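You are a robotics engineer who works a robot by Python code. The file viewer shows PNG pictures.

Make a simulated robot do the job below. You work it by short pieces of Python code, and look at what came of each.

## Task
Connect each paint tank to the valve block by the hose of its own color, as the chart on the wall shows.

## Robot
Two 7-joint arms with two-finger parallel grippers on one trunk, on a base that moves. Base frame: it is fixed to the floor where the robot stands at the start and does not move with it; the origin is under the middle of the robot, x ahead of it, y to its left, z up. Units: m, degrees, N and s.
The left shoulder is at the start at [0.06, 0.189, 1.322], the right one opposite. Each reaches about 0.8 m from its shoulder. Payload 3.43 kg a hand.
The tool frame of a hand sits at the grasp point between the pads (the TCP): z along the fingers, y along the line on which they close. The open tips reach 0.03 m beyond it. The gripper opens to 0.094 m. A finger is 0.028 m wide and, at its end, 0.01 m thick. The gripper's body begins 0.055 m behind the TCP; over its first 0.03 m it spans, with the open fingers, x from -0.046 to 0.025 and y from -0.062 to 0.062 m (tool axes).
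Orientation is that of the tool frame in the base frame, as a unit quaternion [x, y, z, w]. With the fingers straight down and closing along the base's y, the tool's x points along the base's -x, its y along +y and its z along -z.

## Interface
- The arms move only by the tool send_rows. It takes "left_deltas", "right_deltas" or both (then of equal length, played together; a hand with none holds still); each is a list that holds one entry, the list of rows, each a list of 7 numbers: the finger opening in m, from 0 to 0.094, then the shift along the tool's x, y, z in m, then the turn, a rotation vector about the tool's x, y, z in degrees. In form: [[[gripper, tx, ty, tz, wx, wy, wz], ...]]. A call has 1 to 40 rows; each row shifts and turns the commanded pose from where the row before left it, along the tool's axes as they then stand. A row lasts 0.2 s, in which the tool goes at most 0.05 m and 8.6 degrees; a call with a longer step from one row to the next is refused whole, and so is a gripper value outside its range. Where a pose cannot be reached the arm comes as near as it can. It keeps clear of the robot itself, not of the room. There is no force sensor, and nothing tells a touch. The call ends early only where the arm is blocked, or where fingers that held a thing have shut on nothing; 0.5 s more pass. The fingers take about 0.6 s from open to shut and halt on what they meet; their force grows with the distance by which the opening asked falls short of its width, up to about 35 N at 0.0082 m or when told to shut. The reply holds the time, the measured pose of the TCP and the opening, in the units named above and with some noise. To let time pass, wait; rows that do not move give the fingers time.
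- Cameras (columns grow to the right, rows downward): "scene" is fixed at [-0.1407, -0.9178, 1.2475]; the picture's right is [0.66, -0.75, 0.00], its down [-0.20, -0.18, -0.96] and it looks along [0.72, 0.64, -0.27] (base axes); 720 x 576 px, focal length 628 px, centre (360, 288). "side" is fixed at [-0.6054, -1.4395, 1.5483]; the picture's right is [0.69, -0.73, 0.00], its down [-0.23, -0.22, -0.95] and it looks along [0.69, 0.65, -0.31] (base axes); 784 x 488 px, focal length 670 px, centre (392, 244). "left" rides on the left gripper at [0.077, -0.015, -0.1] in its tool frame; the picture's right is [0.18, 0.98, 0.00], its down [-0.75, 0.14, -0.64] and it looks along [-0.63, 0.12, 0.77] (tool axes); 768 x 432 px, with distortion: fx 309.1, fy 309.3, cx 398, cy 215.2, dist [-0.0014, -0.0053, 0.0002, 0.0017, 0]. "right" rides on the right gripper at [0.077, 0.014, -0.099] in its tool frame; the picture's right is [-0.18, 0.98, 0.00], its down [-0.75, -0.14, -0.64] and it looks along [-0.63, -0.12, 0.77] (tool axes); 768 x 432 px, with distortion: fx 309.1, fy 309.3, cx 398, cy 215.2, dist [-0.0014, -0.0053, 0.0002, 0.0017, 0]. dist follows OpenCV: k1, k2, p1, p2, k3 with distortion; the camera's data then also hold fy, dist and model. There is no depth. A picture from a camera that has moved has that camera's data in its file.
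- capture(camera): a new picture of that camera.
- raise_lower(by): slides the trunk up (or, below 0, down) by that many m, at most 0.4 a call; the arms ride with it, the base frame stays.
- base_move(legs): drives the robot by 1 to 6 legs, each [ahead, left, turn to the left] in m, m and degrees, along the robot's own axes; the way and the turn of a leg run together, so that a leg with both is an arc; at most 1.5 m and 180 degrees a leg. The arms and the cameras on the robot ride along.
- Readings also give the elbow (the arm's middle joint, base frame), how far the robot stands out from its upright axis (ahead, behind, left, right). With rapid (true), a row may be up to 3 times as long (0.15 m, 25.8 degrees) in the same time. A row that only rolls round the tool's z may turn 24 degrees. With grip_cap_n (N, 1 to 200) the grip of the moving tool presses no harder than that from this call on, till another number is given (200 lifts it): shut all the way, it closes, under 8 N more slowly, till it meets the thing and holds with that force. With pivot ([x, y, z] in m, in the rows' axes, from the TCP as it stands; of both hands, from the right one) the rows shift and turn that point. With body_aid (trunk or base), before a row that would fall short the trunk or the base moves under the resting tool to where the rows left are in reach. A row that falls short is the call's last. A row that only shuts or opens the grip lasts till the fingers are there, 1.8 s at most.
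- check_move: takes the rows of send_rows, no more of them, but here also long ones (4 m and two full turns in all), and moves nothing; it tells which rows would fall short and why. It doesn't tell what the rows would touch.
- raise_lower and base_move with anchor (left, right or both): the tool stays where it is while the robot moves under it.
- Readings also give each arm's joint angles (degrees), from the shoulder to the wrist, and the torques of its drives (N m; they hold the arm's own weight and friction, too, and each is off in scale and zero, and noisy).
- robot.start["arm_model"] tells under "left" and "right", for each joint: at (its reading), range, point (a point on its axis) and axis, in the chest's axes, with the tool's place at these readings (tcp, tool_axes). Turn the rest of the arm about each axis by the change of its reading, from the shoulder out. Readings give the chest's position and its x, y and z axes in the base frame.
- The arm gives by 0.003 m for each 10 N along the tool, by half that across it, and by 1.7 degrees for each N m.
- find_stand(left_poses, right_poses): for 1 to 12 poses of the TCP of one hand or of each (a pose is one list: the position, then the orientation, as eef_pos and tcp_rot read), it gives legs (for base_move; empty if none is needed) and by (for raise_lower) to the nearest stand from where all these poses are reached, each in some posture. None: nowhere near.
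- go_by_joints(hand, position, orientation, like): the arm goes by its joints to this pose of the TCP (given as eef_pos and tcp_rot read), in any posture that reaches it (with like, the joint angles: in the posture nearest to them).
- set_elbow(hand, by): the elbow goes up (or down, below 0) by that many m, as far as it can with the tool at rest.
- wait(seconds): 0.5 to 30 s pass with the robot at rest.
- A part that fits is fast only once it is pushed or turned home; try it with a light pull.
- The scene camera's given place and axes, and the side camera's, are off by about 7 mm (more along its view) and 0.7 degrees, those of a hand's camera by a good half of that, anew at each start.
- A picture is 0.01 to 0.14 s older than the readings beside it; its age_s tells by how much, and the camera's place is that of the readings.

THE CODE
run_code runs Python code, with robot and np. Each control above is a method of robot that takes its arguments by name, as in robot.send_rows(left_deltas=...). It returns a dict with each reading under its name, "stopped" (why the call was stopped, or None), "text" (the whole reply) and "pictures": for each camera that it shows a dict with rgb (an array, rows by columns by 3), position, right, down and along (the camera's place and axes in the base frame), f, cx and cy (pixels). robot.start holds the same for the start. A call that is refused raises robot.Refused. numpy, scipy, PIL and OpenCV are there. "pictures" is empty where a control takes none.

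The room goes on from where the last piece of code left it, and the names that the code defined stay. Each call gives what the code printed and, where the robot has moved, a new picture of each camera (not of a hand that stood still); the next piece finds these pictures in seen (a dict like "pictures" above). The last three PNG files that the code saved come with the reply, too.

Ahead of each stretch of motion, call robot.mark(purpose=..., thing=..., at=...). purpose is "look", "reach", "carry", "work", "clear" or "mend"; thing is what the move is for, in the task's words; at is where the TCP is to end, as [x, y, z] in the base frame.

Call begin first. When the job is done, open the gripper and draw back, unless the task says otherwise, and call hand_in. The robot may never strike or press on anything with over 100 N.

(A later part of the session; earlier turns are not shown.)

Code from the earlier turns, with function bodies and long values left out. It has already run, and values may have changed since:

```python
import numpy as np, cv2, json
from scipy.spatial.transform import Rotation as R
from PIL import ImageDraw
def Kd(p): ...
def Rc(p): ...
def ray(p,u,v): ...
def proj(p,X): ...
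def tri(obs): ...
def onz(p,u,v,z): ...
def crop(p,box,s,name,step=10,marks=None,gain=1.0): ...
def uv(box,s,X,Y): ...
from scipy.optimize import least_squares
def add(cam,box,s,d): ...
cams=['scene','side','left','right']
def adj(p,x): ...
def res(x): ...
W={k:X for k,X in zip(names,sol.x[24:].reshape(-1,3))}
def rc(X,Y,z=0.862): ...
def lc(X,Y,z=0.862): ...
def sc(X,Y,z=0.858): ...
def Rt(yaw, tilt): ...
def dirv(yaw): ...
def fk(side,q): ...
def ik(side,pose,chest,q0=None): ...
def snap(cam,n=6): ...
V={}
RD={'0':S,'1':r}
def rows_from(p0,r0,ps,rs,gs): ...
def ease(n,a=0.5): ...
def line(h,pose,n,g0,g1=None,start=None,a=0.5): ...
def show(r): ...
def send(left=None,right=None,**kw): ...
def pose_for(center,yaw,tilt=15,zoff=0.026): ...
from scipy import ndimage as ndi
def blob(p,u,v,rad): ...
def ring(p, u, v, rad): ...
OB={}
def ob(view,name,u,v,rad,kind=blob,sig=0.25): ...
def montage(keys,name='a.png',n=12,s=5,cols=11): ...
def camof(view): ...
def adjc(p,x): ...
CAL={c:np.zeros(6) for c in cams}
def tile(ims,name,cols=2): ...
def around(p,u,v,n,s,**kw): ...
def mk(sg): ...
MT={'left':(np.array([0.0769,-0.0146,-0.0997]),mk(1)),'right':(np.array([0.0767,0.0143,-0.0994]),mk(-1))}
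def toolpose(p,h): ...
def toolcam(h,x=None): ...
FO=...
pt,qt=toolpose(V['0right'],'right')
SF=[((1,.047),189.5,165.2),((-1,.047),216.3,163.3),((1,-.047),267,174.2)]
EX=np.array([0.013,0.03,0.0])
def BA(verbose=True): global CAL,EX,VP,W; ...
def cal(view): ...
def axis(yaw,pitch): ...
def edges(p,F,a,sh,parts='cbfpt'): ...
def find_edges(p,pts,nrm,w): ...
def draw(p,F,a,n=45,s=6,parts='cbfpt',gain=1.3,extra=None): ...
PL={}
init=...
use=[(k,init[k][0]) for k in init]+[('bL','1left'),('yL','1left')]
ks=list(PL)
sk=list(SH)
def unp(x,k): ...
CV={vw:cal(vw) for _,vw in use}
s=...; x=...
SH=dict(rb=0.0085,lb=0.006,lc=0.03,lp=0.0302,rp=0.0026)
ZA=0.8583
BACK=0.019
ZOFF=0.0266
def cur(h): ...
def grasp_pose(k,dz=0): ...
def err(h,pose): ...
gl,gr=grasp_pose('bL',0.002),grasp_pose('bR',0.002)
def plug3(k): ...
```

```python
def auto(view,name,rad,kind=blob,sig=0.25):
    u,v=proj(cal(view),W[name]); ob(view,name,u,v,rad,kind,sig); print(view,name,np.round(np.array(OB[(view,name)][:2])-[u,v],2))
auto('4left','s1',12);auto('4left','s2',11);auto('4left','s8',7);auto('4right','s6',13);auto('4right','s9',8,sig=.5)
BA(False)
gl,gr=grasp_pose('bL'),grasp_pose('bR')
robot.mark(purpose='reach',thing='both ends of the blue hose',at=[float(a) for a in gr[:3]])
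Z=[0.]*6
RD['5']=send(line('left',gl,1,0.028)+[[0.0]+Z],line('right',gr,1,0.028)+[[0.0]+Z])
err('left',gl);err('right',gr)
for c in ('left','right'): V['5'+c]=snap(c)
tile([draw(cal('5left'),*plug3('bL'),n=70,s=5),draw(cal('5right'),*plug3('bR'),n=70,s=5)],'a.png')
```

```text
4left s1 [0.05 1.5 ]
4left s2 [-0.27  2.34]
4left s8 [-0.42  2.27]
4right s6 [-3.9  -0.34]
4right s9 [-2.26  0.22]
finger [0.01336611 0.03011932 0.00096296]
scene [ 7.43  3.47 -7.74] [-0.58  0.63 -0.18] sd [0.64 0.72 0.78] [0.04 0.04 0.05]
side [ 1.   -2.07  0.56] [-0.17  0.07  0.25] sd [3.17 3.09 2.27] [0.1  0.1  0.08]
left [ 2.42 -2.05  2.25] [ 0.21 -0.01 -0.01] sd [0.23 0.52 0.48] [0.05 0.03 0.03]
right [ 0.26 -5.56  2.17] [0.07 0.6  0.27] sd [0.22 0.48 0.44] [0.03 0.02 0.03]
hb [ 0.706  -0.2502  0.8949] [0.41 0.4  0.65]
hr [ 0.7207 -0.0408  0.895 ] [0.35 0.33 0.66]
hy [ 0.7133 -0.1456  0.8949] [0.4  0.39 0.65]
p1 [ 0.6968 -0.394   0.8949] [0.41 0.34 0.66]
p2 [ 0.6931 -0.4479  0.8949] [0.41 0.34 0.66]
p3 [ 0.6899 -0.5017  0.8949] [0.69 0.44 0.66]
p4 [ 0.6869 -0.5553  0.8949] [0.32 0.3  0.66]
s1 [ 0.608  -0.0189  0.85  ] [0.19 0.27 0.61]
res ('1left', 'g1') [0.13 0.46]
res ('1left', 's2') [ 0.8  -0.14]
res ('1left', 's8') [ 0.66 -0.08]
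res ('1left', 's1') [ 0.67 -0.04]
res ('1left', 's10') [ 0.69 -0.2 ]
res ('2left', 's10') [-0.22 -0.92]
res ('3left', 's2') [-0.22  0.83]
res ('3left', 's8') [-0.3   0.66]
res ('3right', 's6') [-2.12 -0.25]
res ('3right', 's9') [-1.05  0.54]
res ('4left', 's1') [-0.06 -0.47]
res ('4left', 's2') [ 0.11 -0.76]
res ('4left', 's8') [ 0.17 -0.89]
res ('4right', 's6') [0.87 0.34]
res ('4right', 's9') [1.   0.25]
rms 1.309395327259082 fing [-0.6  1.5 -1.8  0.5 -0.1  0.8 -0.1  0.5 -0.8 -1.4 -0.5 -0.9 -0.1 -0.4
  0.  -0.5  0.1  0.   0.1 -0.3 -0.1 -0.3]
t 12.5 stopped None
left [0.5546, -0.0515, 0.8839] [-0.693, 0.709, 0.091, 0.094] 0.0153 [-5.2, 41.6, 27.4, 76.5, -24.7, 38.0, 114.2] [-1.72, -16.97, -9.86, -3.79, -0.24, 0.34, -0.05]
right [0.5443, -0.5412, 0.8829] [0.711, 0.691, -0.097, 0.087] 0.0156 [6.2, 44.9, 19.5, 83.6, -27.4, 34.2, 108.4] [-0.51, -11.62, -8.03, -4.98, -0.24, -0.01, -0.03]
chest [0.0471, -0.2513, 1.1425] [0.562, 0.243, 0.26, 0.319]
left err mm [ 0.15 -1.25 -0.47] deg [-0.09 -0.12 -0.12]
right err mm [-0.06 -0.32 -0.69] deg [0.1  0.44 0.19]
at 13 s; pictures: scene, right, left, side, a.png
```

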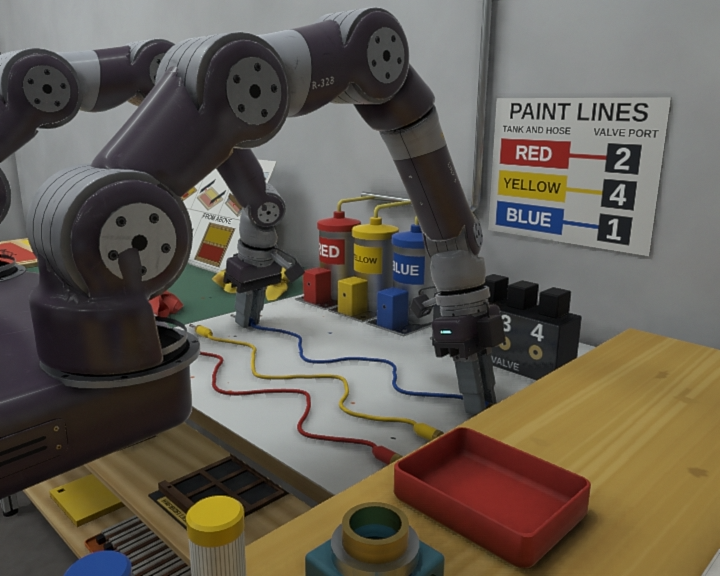

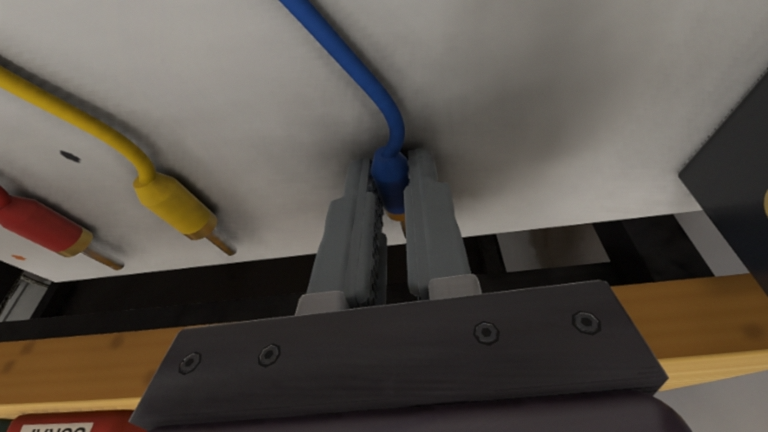

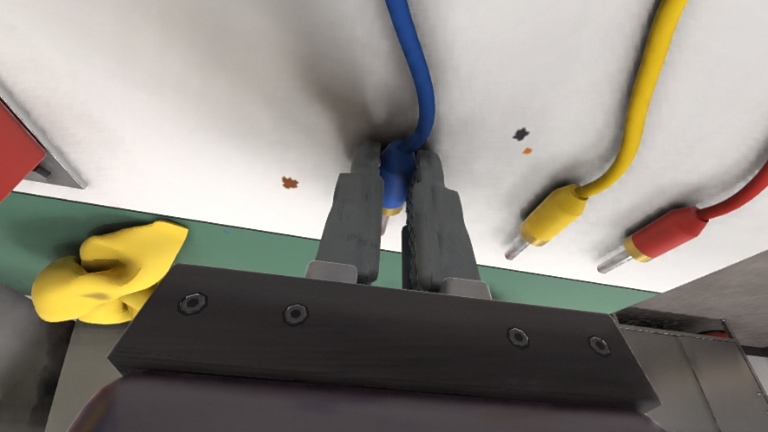

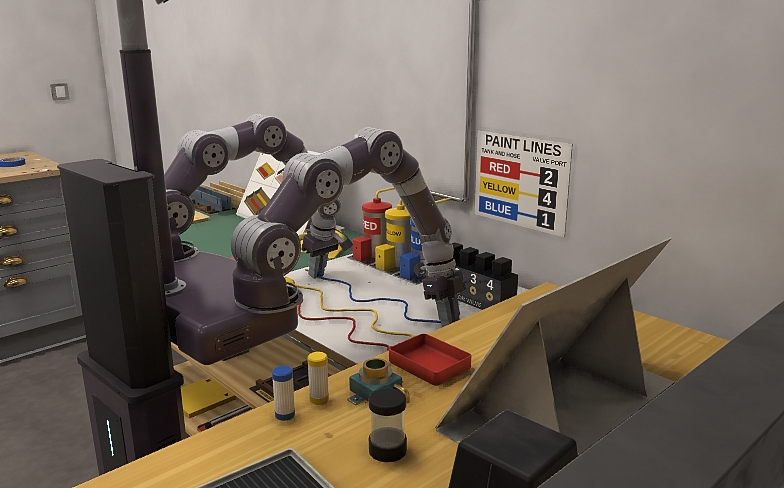

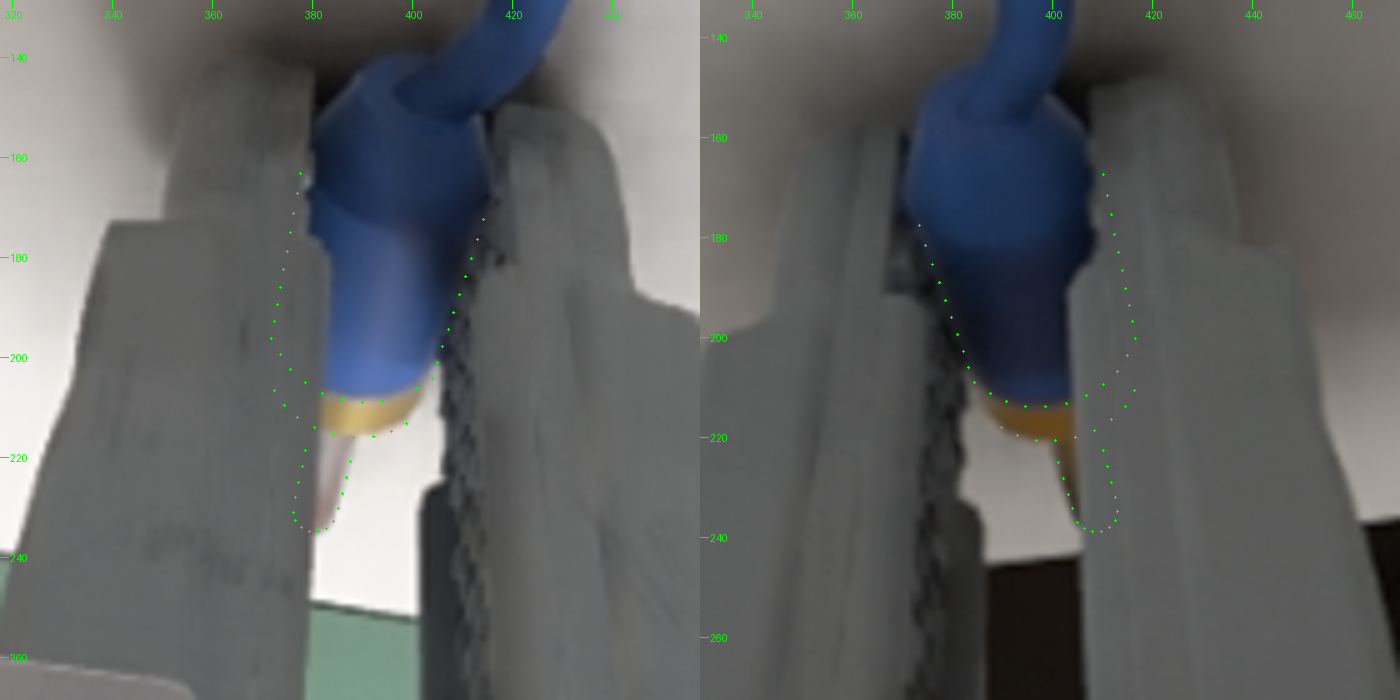

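```python
auto('5left','s1',12);auto('5left','s2',11);auto('5left','s8',7);auto('5right','s6',15);auto('5right','s9',9,sig=.5);auto('4right','s6',15);auto('3right','s6',12)
montage([k for k in OB if k[0][0] in '345'],n=16,s=5,cols=9)
for h in ('left','right'):
    for k in '012345':
        r=RD[k];p=np.array(r[h+'_eef_pos']);q=R.from_quat(r[h+'_tcp_rot']);pc,qc=toolpose(V[k+h],h)
        print(h,k,np.round((pc-p)*1000,1),np.round(np.degrees((qc*q.inv()).as_rotvec()),2))
import time
for i in range(4):
    p=robot.capture(camera='right')['pictures']['right'];print(p['position'],p['along'],p['age_s']); 
```

```text
5left s1 [ 0.24 -1.92]
5left s2 [ 1.88 -2.8 ]
5left s8 [ 1.83 -2.44]
5right s6 [-0.09 -0.79]
5right s9 [-1.18 -0.56]
4right s6 [-0.87 -0.34]
3right s6 [2.12 0.25]
left 0 [ 0.4  0.5 -0.3] [ 0.04  0.05 -0.21]
left 1 [-0.5 -2.3 -1. ] [ 0.06 -0.04 -0.07]
left 2 [ 0.2  1.1 -1.8] [0.21 0.06 0.14]
left 3 [-1.1 -0.9  1.2] [-0.    0.06  0.18]
left 4 [ 0.6 -0.2 -0.8] [-0.05 -0.02 -0.05]
left 5 [-0.3 -1.2 -0.4] [-0.12 -0.04  0.08]
right 0 [-0.3  0.4  1.9] [ 0.19  0.   -0.01]
right 1 [0.2 0.8 0.6] [-0.07 -0.09  0.05]
right 2 [-0.5 -0.9  0.8] [ 0.07 -0.08  0.04]
right 3 [ 0.3 -0.3  1.1] [ 0.19 -0.05 -0.04]
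right 4 [1.5 1.  1. ] [ 0.08 -0.01  0.07]
right 5 [ 0.8 -0.3  0.4] [ 0.04 -0.15 -0.01]
[ 0.563  -0.4423  0.9595] [-0.1467 -0.8031 -0.5774] 0.025
[ 0.563  -0.4423  0.9595] [-0.1467 -0.8031 -0.5774] 0.025
[ 0.563  -0.4423  0.9595] [-0.1467 -0.8031 -0.5774] 0.025
[ 0.563  -0.4423  0.9595] [-0.1467 -0.8031 -0.5774] 0.025
at 13 s; pictures: a.png
```

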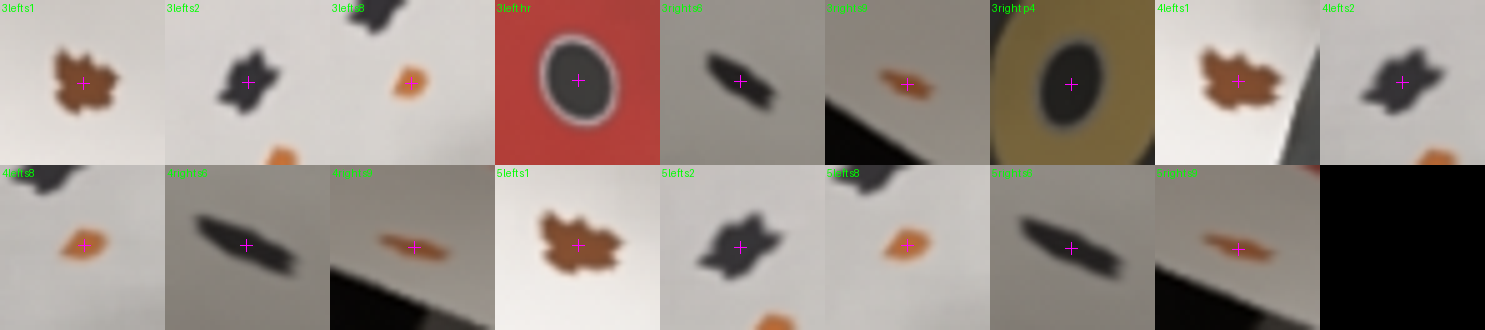

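```python
def fproj(p,pos,M,X):
    Xc=(X-pos)@M; x=Xc[:,0]/Xc[:,2]; y=Xc[:,1]/Xc[:,2]
    if 'dist' in p:
        k1,k2,p1,p2,_=p['dist']; r2=x*x+y*y; f=1+k1*r2+k2*r2*r2
        x,y=x*f+2*p1*x*y+p2*(r2+2*x*x),y*f+p1*(r2+2*y*y)+2*p2*x*y
    return np.c_[p['f']*x+p['cx'],p.get('fy',p['f'])*y+p['cy']]
def rod(v): return cv2.Rodrigues(np.asarray(v,float))[0]
def prior(view):
    h=camof(view); pc,qc=toolpose(V[view],h); r=RD.get(view[:-len(h)])
    if r is None: return pc,qc.as_matrix()
    q=R.from_quat([qc.as_quat(),r[h+'_tcp_rot']]).mean([.6,.4])
    return (pc+np.array(r[h+'_eef_pos']))/2,q.as_matrix()
VP={}; MTm={h:(MT[h][0],MT[h][1].as_matrix()) for h in MT}
def tool_of(view):
    p,M=prior(view); d=VP.get(view,np.zeros(6)); return p+d[:3],rod(d[3:])@M
def cam_from_tool(h,p,M,c): 
    Mc=M@MTm[h][1]; return p+M@MTm[h][0]+Mc@c[:3],Mc@rod(c[3:])
def cal(view):
    h=camof(view)
    if h not in MT: return adjc(V[view],CAL[h])
    q=dict(V[view]); q['position'],M=cam_from_tool(h,*tool_of(view),CAL[h]); q['right'],q['down'],q['along']=M.T; return q
def fitplug(view,k,parts='cbfpt',ws=(3,2,1.2)):
    p=cal(view); x=PL[k].copy(); f=lambda x:(np.array([x[0],x[1],ZA]),axis(x[2],0),SH,parts)
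    for w in ws:
        e,n=edges(p,*f(x)); t=find_edges(p,e,n,w)
        s=least_squares(lambda x:((edges(p,*f(x))[0]-t)*n).sum(1),x,loss='soft_l1',f_scale=.3,x_scale=[.001,.001,1]);x=s.x
    return x,np.std(s.fun)
def plugobs(view,k):
    x,e=fitplug(view,k); F=np.array([x[0],x[1],ZA]);a=axis(x[2],0)
    for nm,t in (('A',0.015),('B',-0.015)): OB[(view,'c'+k+nm)]=tuple(proj(cal(view),F+a*t))+(0.4,)
for vw,l in {'1left':['bL','yL'],'3left':['bL','yL','rL'],'4left':['bL','rL'],'5left':['yL','rL'],'3right':['bR','yR','rR'],'4right':['bR','yR','rR'],'5right':['yR','rR']}.items():
    for k in l: plugobs(vw,k)
SP,SR=0.00045,np.radians(0.055)
def BA(verbose=False,skip=()):
    global EX
    keys=[k for k in OB if k[0] not in skip]
    nm=sorted({k[1] for k in keys}); nm=[n for n in nm if sum(k[1]==n for k in keys)>1]
    X0=np.array([W[n] if n in W else tri([(cal(k[0]),)+OB[k][:2] for k in keys if k[1]==n])[0] for n in nm]); idx={n:i for i,n in enumerate(nm)}
    per={}
    for k in keys:
        if k[1] in idx: per.setdefault(k[0],[]).append(k)
    hv=[v for v in per if camof(v) in MT]; PR={v:prior(v) for v in hv}; n0=27+6*len(hv)
    oo={v:np.array([OB[k] for k in l]) for v,l in per.items()}; ii={v:[idx[k[1]] for k in l] for v,l in per.items()}
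    si=[idx[n] for n in nm if n[0] in 'sg']; hi=[idx[n] for n in nm if n[0] in 'hp']; ci=[idx[n] for n in nm if n[0]=='c']
    def res(x):
        X=x[n0:].reshape(-1,3); r=[]; wx,wz,wy=x[24:27]; D=x[27:n0].reshape(-1,6)
        for v in per:
            h=camof(v); i=cams.index(h); c=x[6*i:6*i+6]
            if h in MT:
                d=D[hv.index(v)]; pos,M=cam_from_tool(h,PR[v][0]+d[:3],rod(d[3:])@PR[v][1],c)
            else:
                M0=Rc(V[v]); pos,M=V[v]['position']+M0@c[:3],M0@rod(c[3:])
                if v=='0scene': sc_=(pos,M)
            r.append(((fproj(V[v],pos,M,X[ii[v]])-oo[v][:,:2])/oo[v][:,2:]).ravel())
        for h in FO:
            i=cams.index(h); o=np.array(FO[h])
            e=fproj(V['0'+h],*cam_from_tool(h,np.zeros(3),np.eye(3),x[6*i:6*i+6]),np.c_[np.full(4,wx),o[:,0]+np.sign(o[:,0])*wy,np.full(4,wz)])-o[:,1:]
            r.append((e/np.array([[.5,.4],[.5,.4],[2,1],[2,1]])).ravel())
        d=D[hv.index('0right')]
        for (a,y),u,v in SF: r.append((fproj(V['0scene'],*sc_,(PR['0right'][0]+d[:3]+PR['0right'][1]@[a*wx,y+np.sign(y)*wy,wz])[None])[0]-[u,v])/[.8,.5])
        r.append([(wx-.013)/.001,(wz-.03)/.0005,wy/.0005])
        for i in range(4):
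            f=1 if i<2 else .55
            r+=[x[6*i:6*i+3]/(.006*f),x[6*i+3:6*i+6]/(np.radians(.5)*f)]
        zt=X[si,2].mean(); g=lambda n:X[idx[n]]
        r+=[(X[si,2]-zt)/1e-4,(X[hi,2]-X[hi,2].mean())/5e-5,(X[ci,2]-zt-0.0084)/2e-4,D[:,:3].ravel()/SP,D[:,3:].ravel()/SR]
        r+=[(g('p1')-2*g('p2')+g('p3'))/5e-5,(g('p2')-2*g('p3')+g('p4'))/5e-5,(g('hr')-2*g('hy')+g('hb'))/2e-4]
        return np.concatenate(r)
    x0=np.r_[np.concatenate([CAL[c] for c in cams]),EX,np.concatenate([VP.get(v,np.zeros(6)) for v in hv]),X0.ravel()]
    s=least_squares(res,x0,loss='soft_l1',f_scale=2,x_scale=0.001,max_nfev=15)
    sd=np.sqrt(np.diag(np.linalg.inv(s.jac.T@s.jac))); EX=s.x[24:27]; print('finger',EX)
    for i,c in enumerate(cams):
        CAL[c]=s.x[6*i:6*i+6]; print(c,np.round(CAL[c][:3]*1000,2),np.round(np.degrees(CAL[c][3:]),2),'sd',np.round(sd[6*i:6*i+3]*1000,2),np.round(np.degrees(sd[6*i+3:6*i+6]),2))
    for v,d in zip(hv,s.x[27:n0].reshape(-1,6)):
        VP[v]=d
        if verbose: print(v,np.round(d[:3]*1000,2),np.round(np.degrees(d[3:]),2))
    for n,X,e in zip(nm,s.x[n0:].reshape(-1,3),sd[n0:].reshape(-1,3)):
        W[n]=X
        if n[0] in 'hpk' or n=='s1': print(n,np.round(X,4),np.round(e*1000,2))
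    j=0
    for v,l in per.items():
        for k in l:
            e=s.fun[j:j+2]*OB[k][2]; j+=2
            if np.abs(e).max()>0.5: print('res',k,np.round(e,2))
    print('rms',np.sqrt(np.mean(s.fun[:j]**2)))
t0=time.time();BA(True);print(time.time()-t0)
ZA=W['s1'][2]+0.0084
for k in PL:
    A,B=W['c'+k+'A'],W['c'+k+'B']; PL[k]=np.r_[(A+B)[:2]/2,np.degrees(np.arctan2(*(A-B)[[1,0]]))]; print(k,PL[k].round(4))
```

```text
finger [0.01336966 0.02983861 0.00092433]
scene [ 7.53  3.58 -7.26] [-0.57  0.62 -0.19] sd [0.87 0.89 0.98] [0.05 0.05 0.05]
side [ 1.   -2.1   0.63] [-0.17  0.07  0.25] sd [3.22 3.1  2.44] [0.1  0.1  0.08]
left [ 2.2  -1.8   2.48] [ 0.24 -0.03 -0.  ] sd [0.23 0.54 0.54] [0.07 0.06 0.05]
right [ 0.27 -5.54  2.05] [0.06 0.62 0.31] sd [0.24 0.51 0.49] [0.06 0.05 0.04]
0right [0.34 0.56 0.39] [ 0.02 -0.02 -0.  ]
0left [-0.14  0.05  0.11] [0.01 0.01 0.01]
1left [-0.23 -0.   -0.15] [ 0.01  0.01 -0.04]
2left [ 0.07 -0.28 -0.23] [-0.01 -0.   -0.  ]
3left [-0.61 -0.1   0.11] [-0.   -0.01 -0.  ]
3right [-0.36  0.35  0.63] [ 0.01  0.   -0.03]
1right [0.14 0.25 0.13] [ 0.01 -0.    0.  ]
2right [ 0.19 -0.05 -0.13] [-0.   -0.01  0.  ]
4left [ 0.39 -0.61 -0.63] [-0.   -0.01  0.01]
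4right [ 0.27 -0.26 -0.06] [-0.  0. -0.]
5left [0.14 0.43 0.02] [ 0. -0.  0.]
5right [ 0.1  -0.66 -0.06] [ 0.   -0.    0.01]
hb [ 0.7063 -0.2502  0.8949] [0.5  0.45 0.71]
hr [ 0.7206 -0.0407  0.8949] [0.48 0.4  0.71]
hy [ 0.7135 -0.1455  0.8949] [0.42 0.37 0.71]
p1 [ 0.697  -0.3939  0.8949] [0.56 0.41 0.71]
p2 [ 0.6936 -0.4476  0.8949] [0.46 0.35 0.71]
p3 [ 0.6902 -0.5014  0.8949] [0.42 0.34 0.71]
p4 [ 0.6867 -0.5551  0.8949] [0.46 0.39 0.71]
s1 [ 0.6081 -0.0192  0.8502] [0.3  0.31 0.66]
res ('3left', 'crLA') [-0.56 -0.51]
res ('3left', 'crLB') [-0.26 -0.67]
res ('3right', 'crRA') [ 0.17 -0.54]
rms 0.4838717843213725
2.158464193344116
bL [ 5.55100e-01 -2.56000e-02  8.89451e+01]
yL [ 4.70000e-01 -1.47000e-02  8.65918e+01]
rL [ 4.04400e-01 -1.34000e-02  8.79778e+01]
bR [  0.544   -0.5665 -91.7404]
yR [  0.4381  -0.5548 -94.5981]
rR [  0.3626  -0.5508 -96.1767]
at 13 s; pictures: none, as the robot has not moved
```

```python
T15=Rt(0,15).as_matrix()   # tool->level frame (x along plug, z up)
def plug_tool(x):  # x: front centre in level frame rel. TCP, yaw, pitch
    return T15.T@x[:3],T15.T@axis(x[3],x[4])
def vis(h,e):
    if h=='left': return (e[:,0]>384.0-(e[:,1]-200)*0.07)&(e[:,1]>200)
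    return (e[:,0]<402.3+(e[:,1]-200)*0.06)&(e[:,1]>205)
def fitheld(view,x0,sig,ws=(3,2,1.2),parts='cbfpt'):
    h=camof(view); p=toolcam(h); p['rgb']=V[view]['rgb']; x=x0.copy()
    for w in ws:
        e,n=edges(p,*plug_tool(x),SH,parts); t=find_edges(p,e,n,w); m=vis(h,e)
        s=least_squares(lambda x:np.r_[(((edges(p,*plug_tool(x),SH,parts)[0]-t)*n).sum(1))[m]/0.4,(x-x0)/sig],x,loss='soft_l1',f_scale=1.5,x_scale=[.001]*3+[1,1]);x=s.x
    print(view,'F',np.round(x[:3]*1000,2),'yaw,pitch',np.round(x[3:],2),'tip',np.round((x[:3]+0.03*axis(*x[3:]))*1000,2),'rms',np.std(s.fun[:-5]).round(2),m.sum())
    return x,draw(p,*plug_tool(x),n=40,s=8)
def held_prior(view,k):
    p,M=tool_of(view); F,a=plug3(k); f=T15@M.T@(F-p); a=T15@M.T@a
    x=np.r_[f,np.degrees(np.arctan2(a[1],a[0])),np.degrees(np.arcsin(a[2]))]; print('prior',np.round(x[:3]*1000,2),x[3:].round(2)); x[1]=0;x[3]=0; return x
HX={};ims=[]
for h,k in (('left','bL'),('right','bR')):
    HX[h],im=fitheld('5'+h,held_prior('5'+h,k),np.array([.0004,.0005,.0003,.5,.7]));ims.append(im)
tile(ims,'a.png')
YAW=np.degrees(np.arctan2(-(W['hr'][0]-W['p4'][0]),W['hr'][1]-W['p4'][1])); DI=dirv(YAW); print(YAW)
def ins_pose(h,hole,gap,dy=0,dz=0):
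    # gap: distance of the plug's front face from the socket face
    x=HX[h]; Rl=R.from_euler('z',YAW,degrees=True)*(R.from_euler('z',x[3],degrees=True)*R.from_euler('y',-x[4],degrees=True)).inv()
    F=W[hole]-gap*DI+dy*dirv(YAW+90)+[0,0,dz]
    return list(F-Rl.apply(x[:3]))+list((Rl*Rt(0,15)).as_quat())
def bez(h,pose,n,g0,c1,c2,g1=None,r0=0.0,r1=1.0,start=None,a=0.6):
    p0,q0=start or cur(h); p1=np.array(pose[:3]);q1=R.from_quat(pose[3:]); w=(q0.inv()*q1).as_rotvec(); g1=g0 if g1 is None else g1
    s=ease(n,a); P=[(1-t)**3*p0+3*(1-t)**2*t*(p0+c1)+3*(1-t)*t*t*(p1+c2)+t**3*p1 for t in s]
    u=np.clip((ease(n,0.3)-r0)/(r1-r0),0,1)
    return rows_from(p0,q0,P,[q0*R.from_rotvec(w*t) for t in u],[g0+(g1-g0)*t for t in s])
def est(view): p,M=tool_of(view); return p,R.from_matrix(M)
il,ir=ins_pose('left','hb',0.05),ins_pose('right','p1',0.05)
Lr=bez('left',il,15,0,np.array([0,0,.06]),np.array([-.04,0,.01]),r0=.06,start=est('5left'));Rr=bez('right',ir,15,0,np.array([0,0,.06]),np.array([-.04,0,.01]),r0=.06,start=est('5right'))
print(np.round(il,4),np.round(ir,4),np.linalg.norm(np.array(Lr)[:,4:],axis=1).max(),np.linalg.norm(np.array(Lr)[:,1:4],axis=1).max())
print(robot.check_move(left_deltas=[Lr],right_deltas=[Rr])['text'])
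```

```text
prior [ 26.16   0.16 -25.14] [0.21 0.04]
5left F [ 26.43   0.11 -24.79] yaw,pitch [-0.53  0.34] tip [ 56.43  -0.17 -24.61] rms 1.31 18
prior [ 24.57   0.1  -24.44] [-0.04  0.07]
5right F [ 24.68   0.06 -24.37] yaw,pitch [-0.38  0.14] tip [ 54.68  -0.14 -24.3 ] rms 1.09 16
-3.7660423446873197
[ 0.6302 -0.2456  0.9199  0.028   0.9914 -0.0036  0.1275] [ 0.6225 -0.3892  0.9193  0.0293  0.9912 -0.0038  0.1292] 7.496926560657398 0.026173220524857602
every row is in reach
at 13 s; pictures: scene, side, a.png
```

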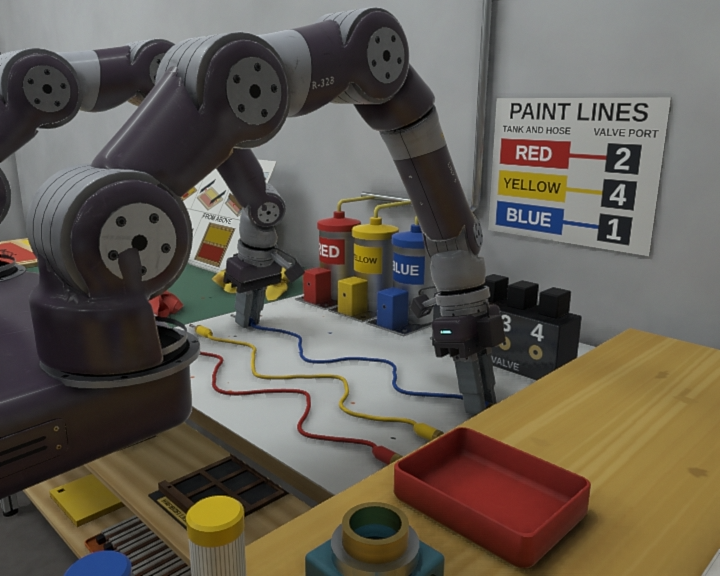

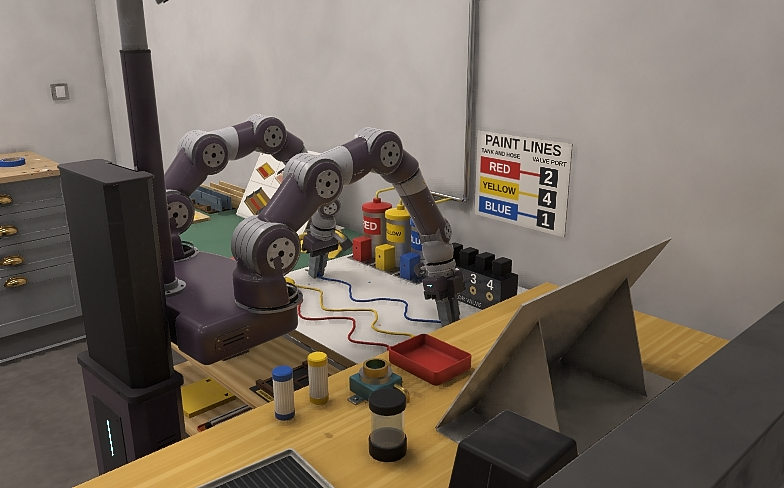

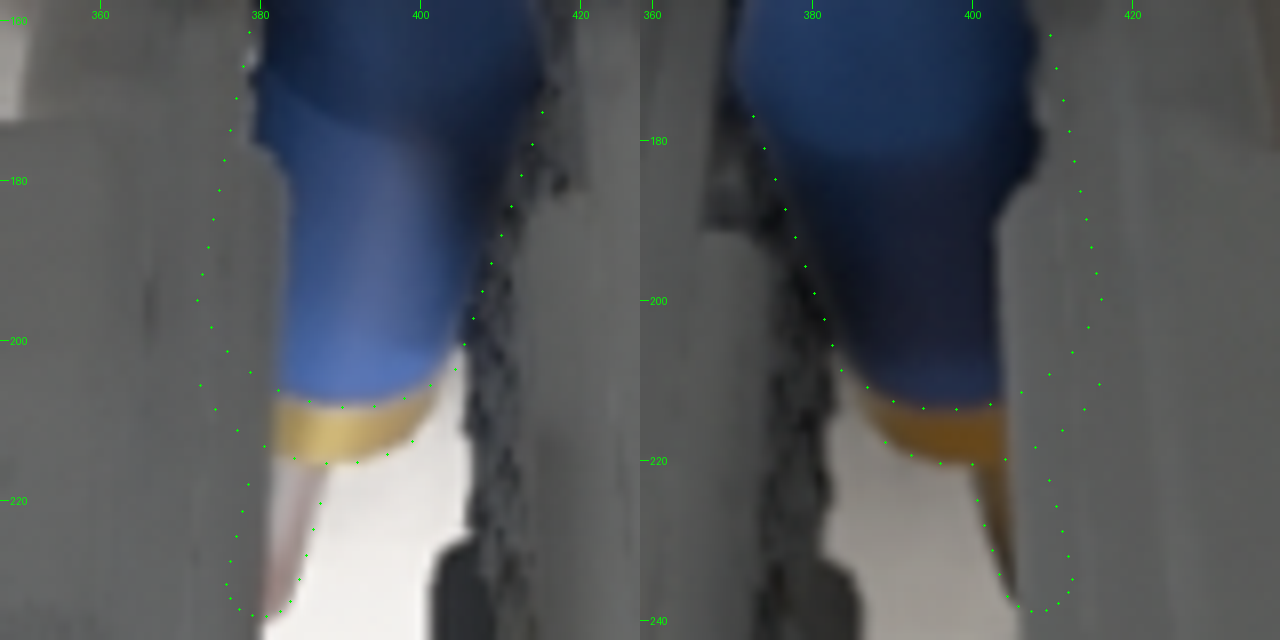

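```python
il,ir=ins_pose('left','hb',0.05,dy=-0.006),ins_pose('right','p1',0.05,dy=0.006)
Lr=bez('left',il,15,0,np.array([0,0,.06]),np.array([-.04,0.02,.01]),r0=.06,r1=.95,start=est('5left'));Rr=bez('right',ir,15,0,np.array([0,0,.06]),np.array([-.04,-0.02,.01]),r0=.06,r1=.95,start=est('5right'))
c=robot.check_move(left_deltas=[Lr],right_deltas=[Rr])['text'];print(c)
if c.startswith('every'):
    robot.mark(purpose='carry',thing='blue hose: one end to the blue tank, one to valve port 1',at=[float(a) for a in ir[:3]])
    RD['6']=send(Lr,Rr)
    err('left',il);err('right',ir)
    for c in cams: V['6'+c]=snap(c)
    tile([crop(V['6left'],(0,0,768,330),2,None,step=50,gain=1.3),crop(V['6right'],(0,0,768,330),2,None,step=50,gain=1.3)],'a.png',1)
```

```text
every row is in reach
t 15.9 stopped None
left [0.6305, -0.251, 0.9198] [0.025, 0.991, -0.006, 0.128] 0.0152 [-21.3, 50.7, 15.3, 66.5, -8.1, 33.4, 24.7] [-1.87, -19.62, -10.7, -4.63, -0.18, -0.18, 0.0]
right [0.6237, -0.3831, 0.9184] [0.032, 0.991, -0.004, 0.131] 0.0156 [-7.6, 47.1, 11.1, 82.7, -7.3, 24.2, 17.4] [-0.63, -12.6, -8.27, -5.55, -0.12, -0.43, 0.02]
chest [0.0464, -0.2516, 1.1443] [0.615, 0.243, 0.273, 0.263]
left err mm [-0.42  0.44 -0.41] deg [-0.29 -0.17  0.3 ]
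right err mm [ 1.22 -0.23 -1.2 ] deg [-0.09 -0.3  -0.21]
at 16 s; pictures: scene, right, left, side, a.png
```

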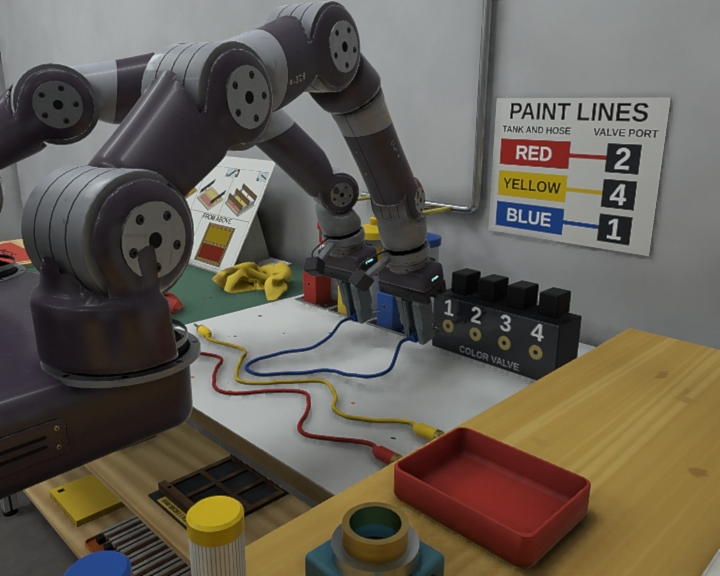

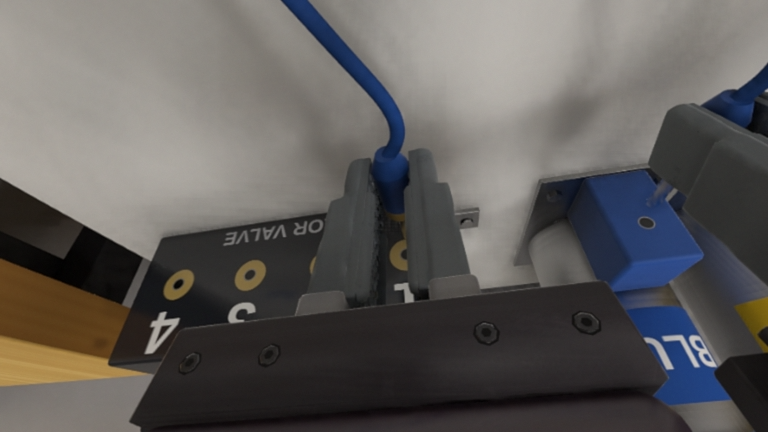

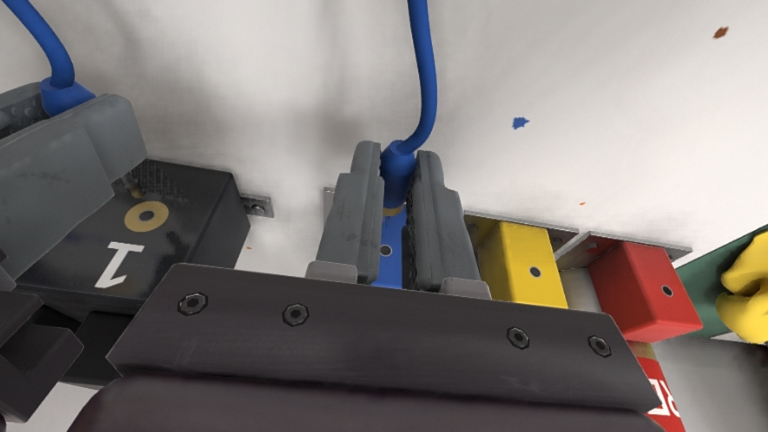

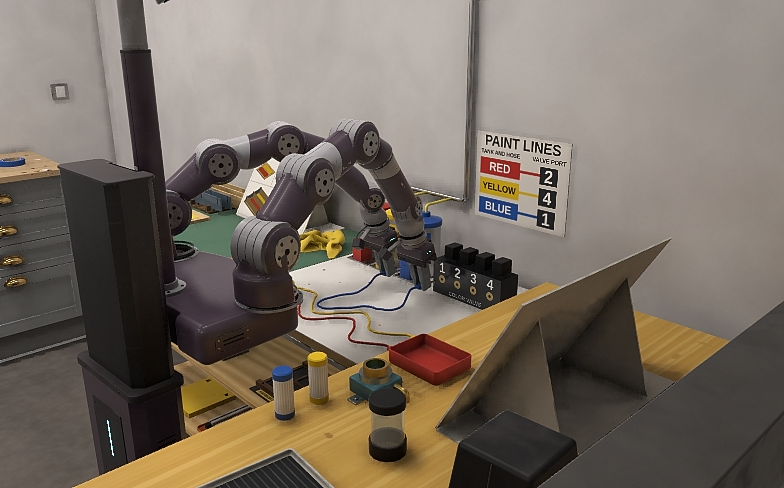

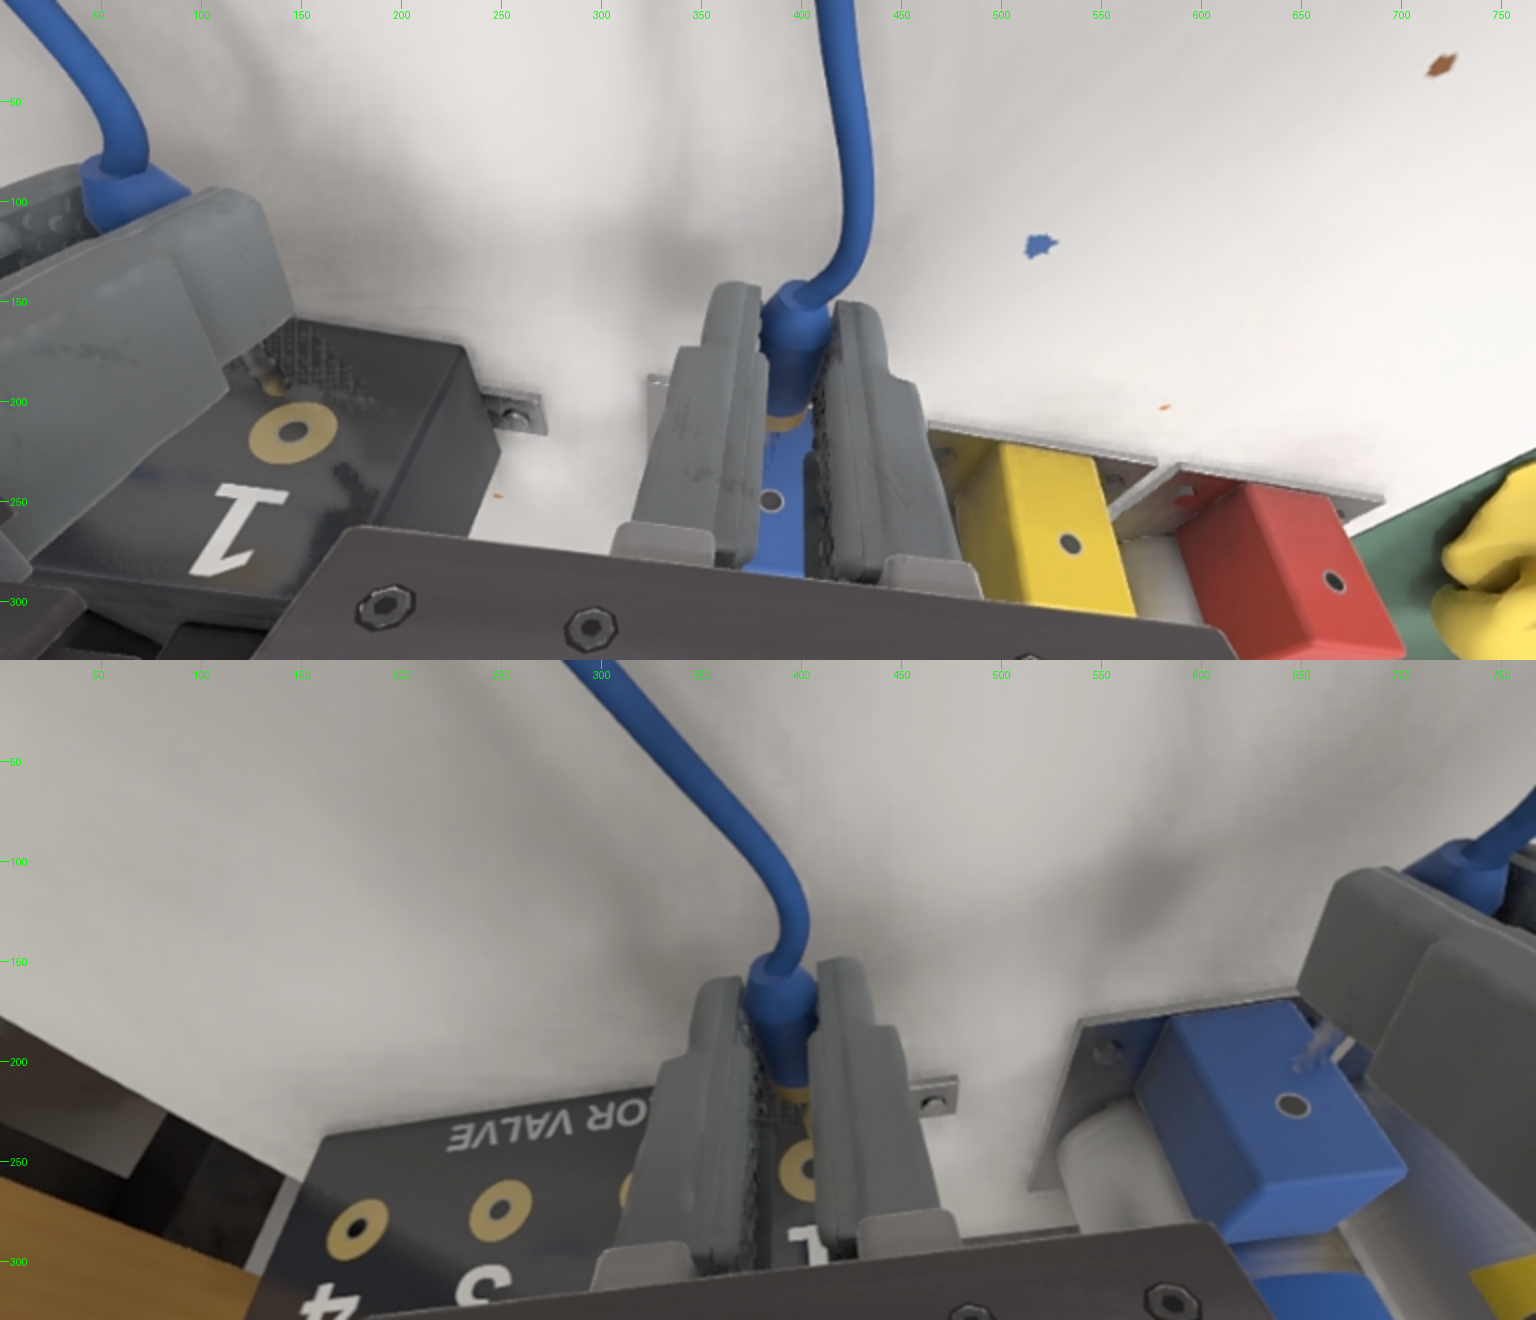

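```python
def circ(view,name,r=None,mask=None,ws=(2.5,1.5,1.0),sig=0.2,fix=False,d0=None):
    p=cal(view); r=r or (0.012 if name[0]=='p' else 0.0034); th=np.linspace(0,2*np.pi,40,endpoint=False); ey=dirv(YAW+90)
    C=lambda th,r:W[name]+r*(np.outer(np.cos(th),ey)+np.outer(np.sin(th),[0,0,1]))
    x=np.array([0,0,r*1000.])
    if d0 is not None: x[:2]=d0
    elif name[0]=='h' and mask is None:
        c=proj(p,W[name]); x[:2]=np.array(blob(p,*c,9))-c; ws=(1.0,0.8)
    for w in ws:
        e=proj(p,C(th,x[2]/1000))+x[:2]; t=proj(p,C(th+.01,x[2]/1000))+x[:2]-e; t/=np.linalg.norm(t,axis=1)[:,None]; n=np.c_[-t[:,1],t[:,0]]
        tg=find_edges(p,e,n,w); m=np.ones(len(e),bool) if mask is None else mask(e)
        s=least_squares(lambda x:np.r_[((proj(p,C(th,x[2]/1000))+x[:2]-tg)*n).sum(1)[m],(x[2]-r*1000)*(100 if fix else .01)],x,loss='soft_l1',f_scale=.3);x=s.x
    OB[(view,name)]=tuple(proj(p,W[name])+x[:2])+(sig,); print(view,name,x.round(2),np.std(s.fun).round(2))
for n in ('hb','hy','hr','p1'): circ('6left',n)
for n in ('hb','p3','p4'): circ('6right',n)
circ('3right','p4')
auto('6left','s7',12);auto('6left','s1',11);ob('6left','s13',581.5,203,4.5);ob('6left','s12',248.5,247.5,4.5);ob('1left','s12',131.7,229.5,3.5)
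BA()
ims=[];H6={}
for h,o in (('left','right'),('right','left')):
    H6[h],im=fitheld('6'+h,HX[h],np.array([.0002,.0002,.0002,.3,1.5]),ws=(1.5,1.2));ims.append(im)
def held_world(view,x=None):
    h=camof(view);p,M=tool_of(view);F,a=plug_tool(HX[h] if x is None else x);return p+M@F,M@a
def rel(view,hole,x=None):
    F,a=held_world(view,x); Q=R.from_euler('z',-YAW,degrees=True); f=Q.apply(F-W[hole]);t=Q.apply(F+.03*a-W[hole]);a=Q.apply(a)
    print(view,hole,'front',np.round(f*1000,2),'tip',np.round(t*1000,2),'yaw,pitch',np.round(np.degrees(a[1:]),2)); return f,t,a
for h,o in (('left','right'),('right','left')): ims.append(draw(cal('6'+o),*held_world('6'+h),n=64,s=5,gain=1.6))
rel('6left','hb');rel('6right','p1')
tile(ims,'a.png')
```

```text
6left hb [1.78 0.33 3.33] 0.12
6left hy [1.61 0.43 3.68] 0.1
6left hr [1.82 0.52 3.3 ] 0.11
6left p1 [ 1.67 -0.12 11.06] 0.1
6right hb [1.61 0.58 3.41] 0.13
6right p3 [ 1.85 -0.24 11.09] 0.11
6right p4 [ 1.43 -0.3  11.1 ] 0.11
3right p4 [ 0.47 -0.26 11.06] 0.13
6left s7 [ 1.99 -0.43]
Traceback (most recent call last):
  File "code21", line 17, in <module>
    auto('6left','s7',12);auto('6left','s1',11);ob('6left','s13',581.5,203,4.5);ob('6left','s12',248.5,247.5,4.5);ob('1left','s12',131.7,229.5,3.5)
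                          ~~~~^^^^^^^^^^^^^^^^^
  File "code16", line 3, in auto
    u,v=proj(cal(view),W[name]); ob(view,name,u,v,rad,kind,sig); print(view,name,np.round(np.array(OB[(view,name)][:2])-[u,v],2))
                                 ~~^^^^^^^^^^^^^^^^^^^^^^^^^^^^
  File "code11", line 29, in ob
    uu,vv=kind(V[view],u,v,rad) if kind else (u,v); OB[(view,name)]=(uu,vv,sig)
          ~~~~^^^^^^^^^^^^^^^^^
  File "code11", line 7, in blob
    ys,xs=np.mgrid[max(0,y0-n):min(a.shape[0],y0+n+1),max(0,x0-n):min(a.shape[1],x0+n+1)]
          ~~~~~~~~^^^^^^^^^^^^^^^^^^^^^^^^^^^^^^^^^^^^^^^^^^^^^^^^^^^^^^^^^^^^^^^^^^^^^^^
ValueError: negative dimensions are not allowed
at 16 s; pictures: none, as the robot has not moved
```

```python
print(onz(cal('6left'),720,32,.85),W['s1'],proj(cal('6left'),W['s1']),onz(cal('6left'),581.5,203,.85),onz(cal('0left'),122,193,.85),onz(cal('6left'),248.5,247.5,.85),onz(cal('1left'),131.7,229.5,.85))
ob('6left','s13',581.5,203,4.5);ob('6left','s12',248.5,247.5,4.5);ob('1left','s12',131.7,229.5,3.5)
def held_world(view,x=None):
    h=camof(view);p,M=tool_of(view);F,a=plug_tool(HX[h] if x is None else x);return p+M@F,M@a
def rel(view,hole,x=None):
    F,a=held_world(view,x); Q=R.from_euler('z',-YAW,degrees=True); f=Q.apply(F-W[hole]);t=Q.apply(F+.03*a-W[hole]);a=Q.apply(a)
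    print(view,hole,'front',np.round(f*1000,2),'tip',np.round(t*1000,2),'yaw,pitch',np.round(np.degrees(a[1:]),2)); return f,t,a
```

```text
[ 0.57251211 -0.12488626  0.85      ] [ 0.60811214 -0.01915936  0.85017663] [830.90431886 135.09401481] [ 0.68775671 -0.11277987  0.85      ] [ 0.68784979 -0.11405854  0.85      ] [ 0.81173679 -0.37776404  0.85      ] [ 0.81236543 -0.37923852  0.85      ]
at 16 s; pictures: none, as the robot has not moved
```

```python
ob('6left','s14',720,32,11)
BA()
ims=[];H6={}
for h,o in (('left','right'),('right','left')):
    H6[h],im=fitheld('6'+h,HX[h],np.array([.0002,.0002,.0002,.3,1.5]),ws=(1.5,1.2));ims.append(im)
for h,o in (('left','right'),('right','left')): ims.append(draw(cal('6'+o),*held_world('6'+h),n=64,s=5,gain=1.6))
rel('6left','hb');rel('6right','p1')
tile(ims,'a.png')
```

```text
finger [0.01307747 0.02987546 0.00097196]
scene [ 8.19  4.77 -6.46] [-0.5   0.57 -0.23] sd [0.83 0.85 0.93] [0.05 0.05 0.05]
side [ 1.89 -0.86  2.21] [-0.12  0.03  0.21] sd [3.2  3.04 2.37] [0.1  0.1  0.08]
left [ 2.13 -1.17  2.76] [ 0.38  0.   -0.08] sd [0.2  0.52 0.46] [0.07 0.05 0.04]
right [ 0.08 -5.42  1.82] [0.02 0.66 0.27] sd [0.22 0.51 0.44] [0.06 0.05 0.04]
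hb [ 0.7069 -0.2492  0.8951] [0.37 0.29 0.65]
hr [ 0.7207 -0.0399  0.8951] [0.38 0.34 0.65]
hy [ 0.7139 -0.1446  0.8951] [0.34 0.29 0.65]
p1 [ 0.6976 -0.393   0.8951] [0.42 0.32 0.65]
p2 [ 0.694  -0.4469  0.8951] [0.36 0.28 0.65]
p3 [ 0.6904 -0.5009  0.8951] [0.34 0.29 0.65]
p4 [ 0.6868 -0.5548  0.8951] [0.37 0.34 0.65]
s1 [ 0.6081 -0.0186  0.8502] [0.27 0.28 0.64]
rms 0.2930792567005171
6left F [ 26.3    0.26 -24.94] yaw,pitch [-0.47 -2.72] tip [ 5.626e+01  1.000e-02 -2.637e+01] rms 1.61 18
6right F [ 24.77  -0.21 -24.18] yaw,pitch [-0.81  0.52] tip [ 54.77  -0.64 -23.9 ] rms 0.66 16
6left hb front [-50.03  -6.74  -0.25] tip [-20.03  -6.59  -0.16] yaw,pitch [0.29 0.16]
6right p1 front [-49.76   4.61  -1.14] tip [-19.76   4.48  -1.  ] yaw,pitch [-0.25  0.26]
at 16 s; pictures: a.png
```

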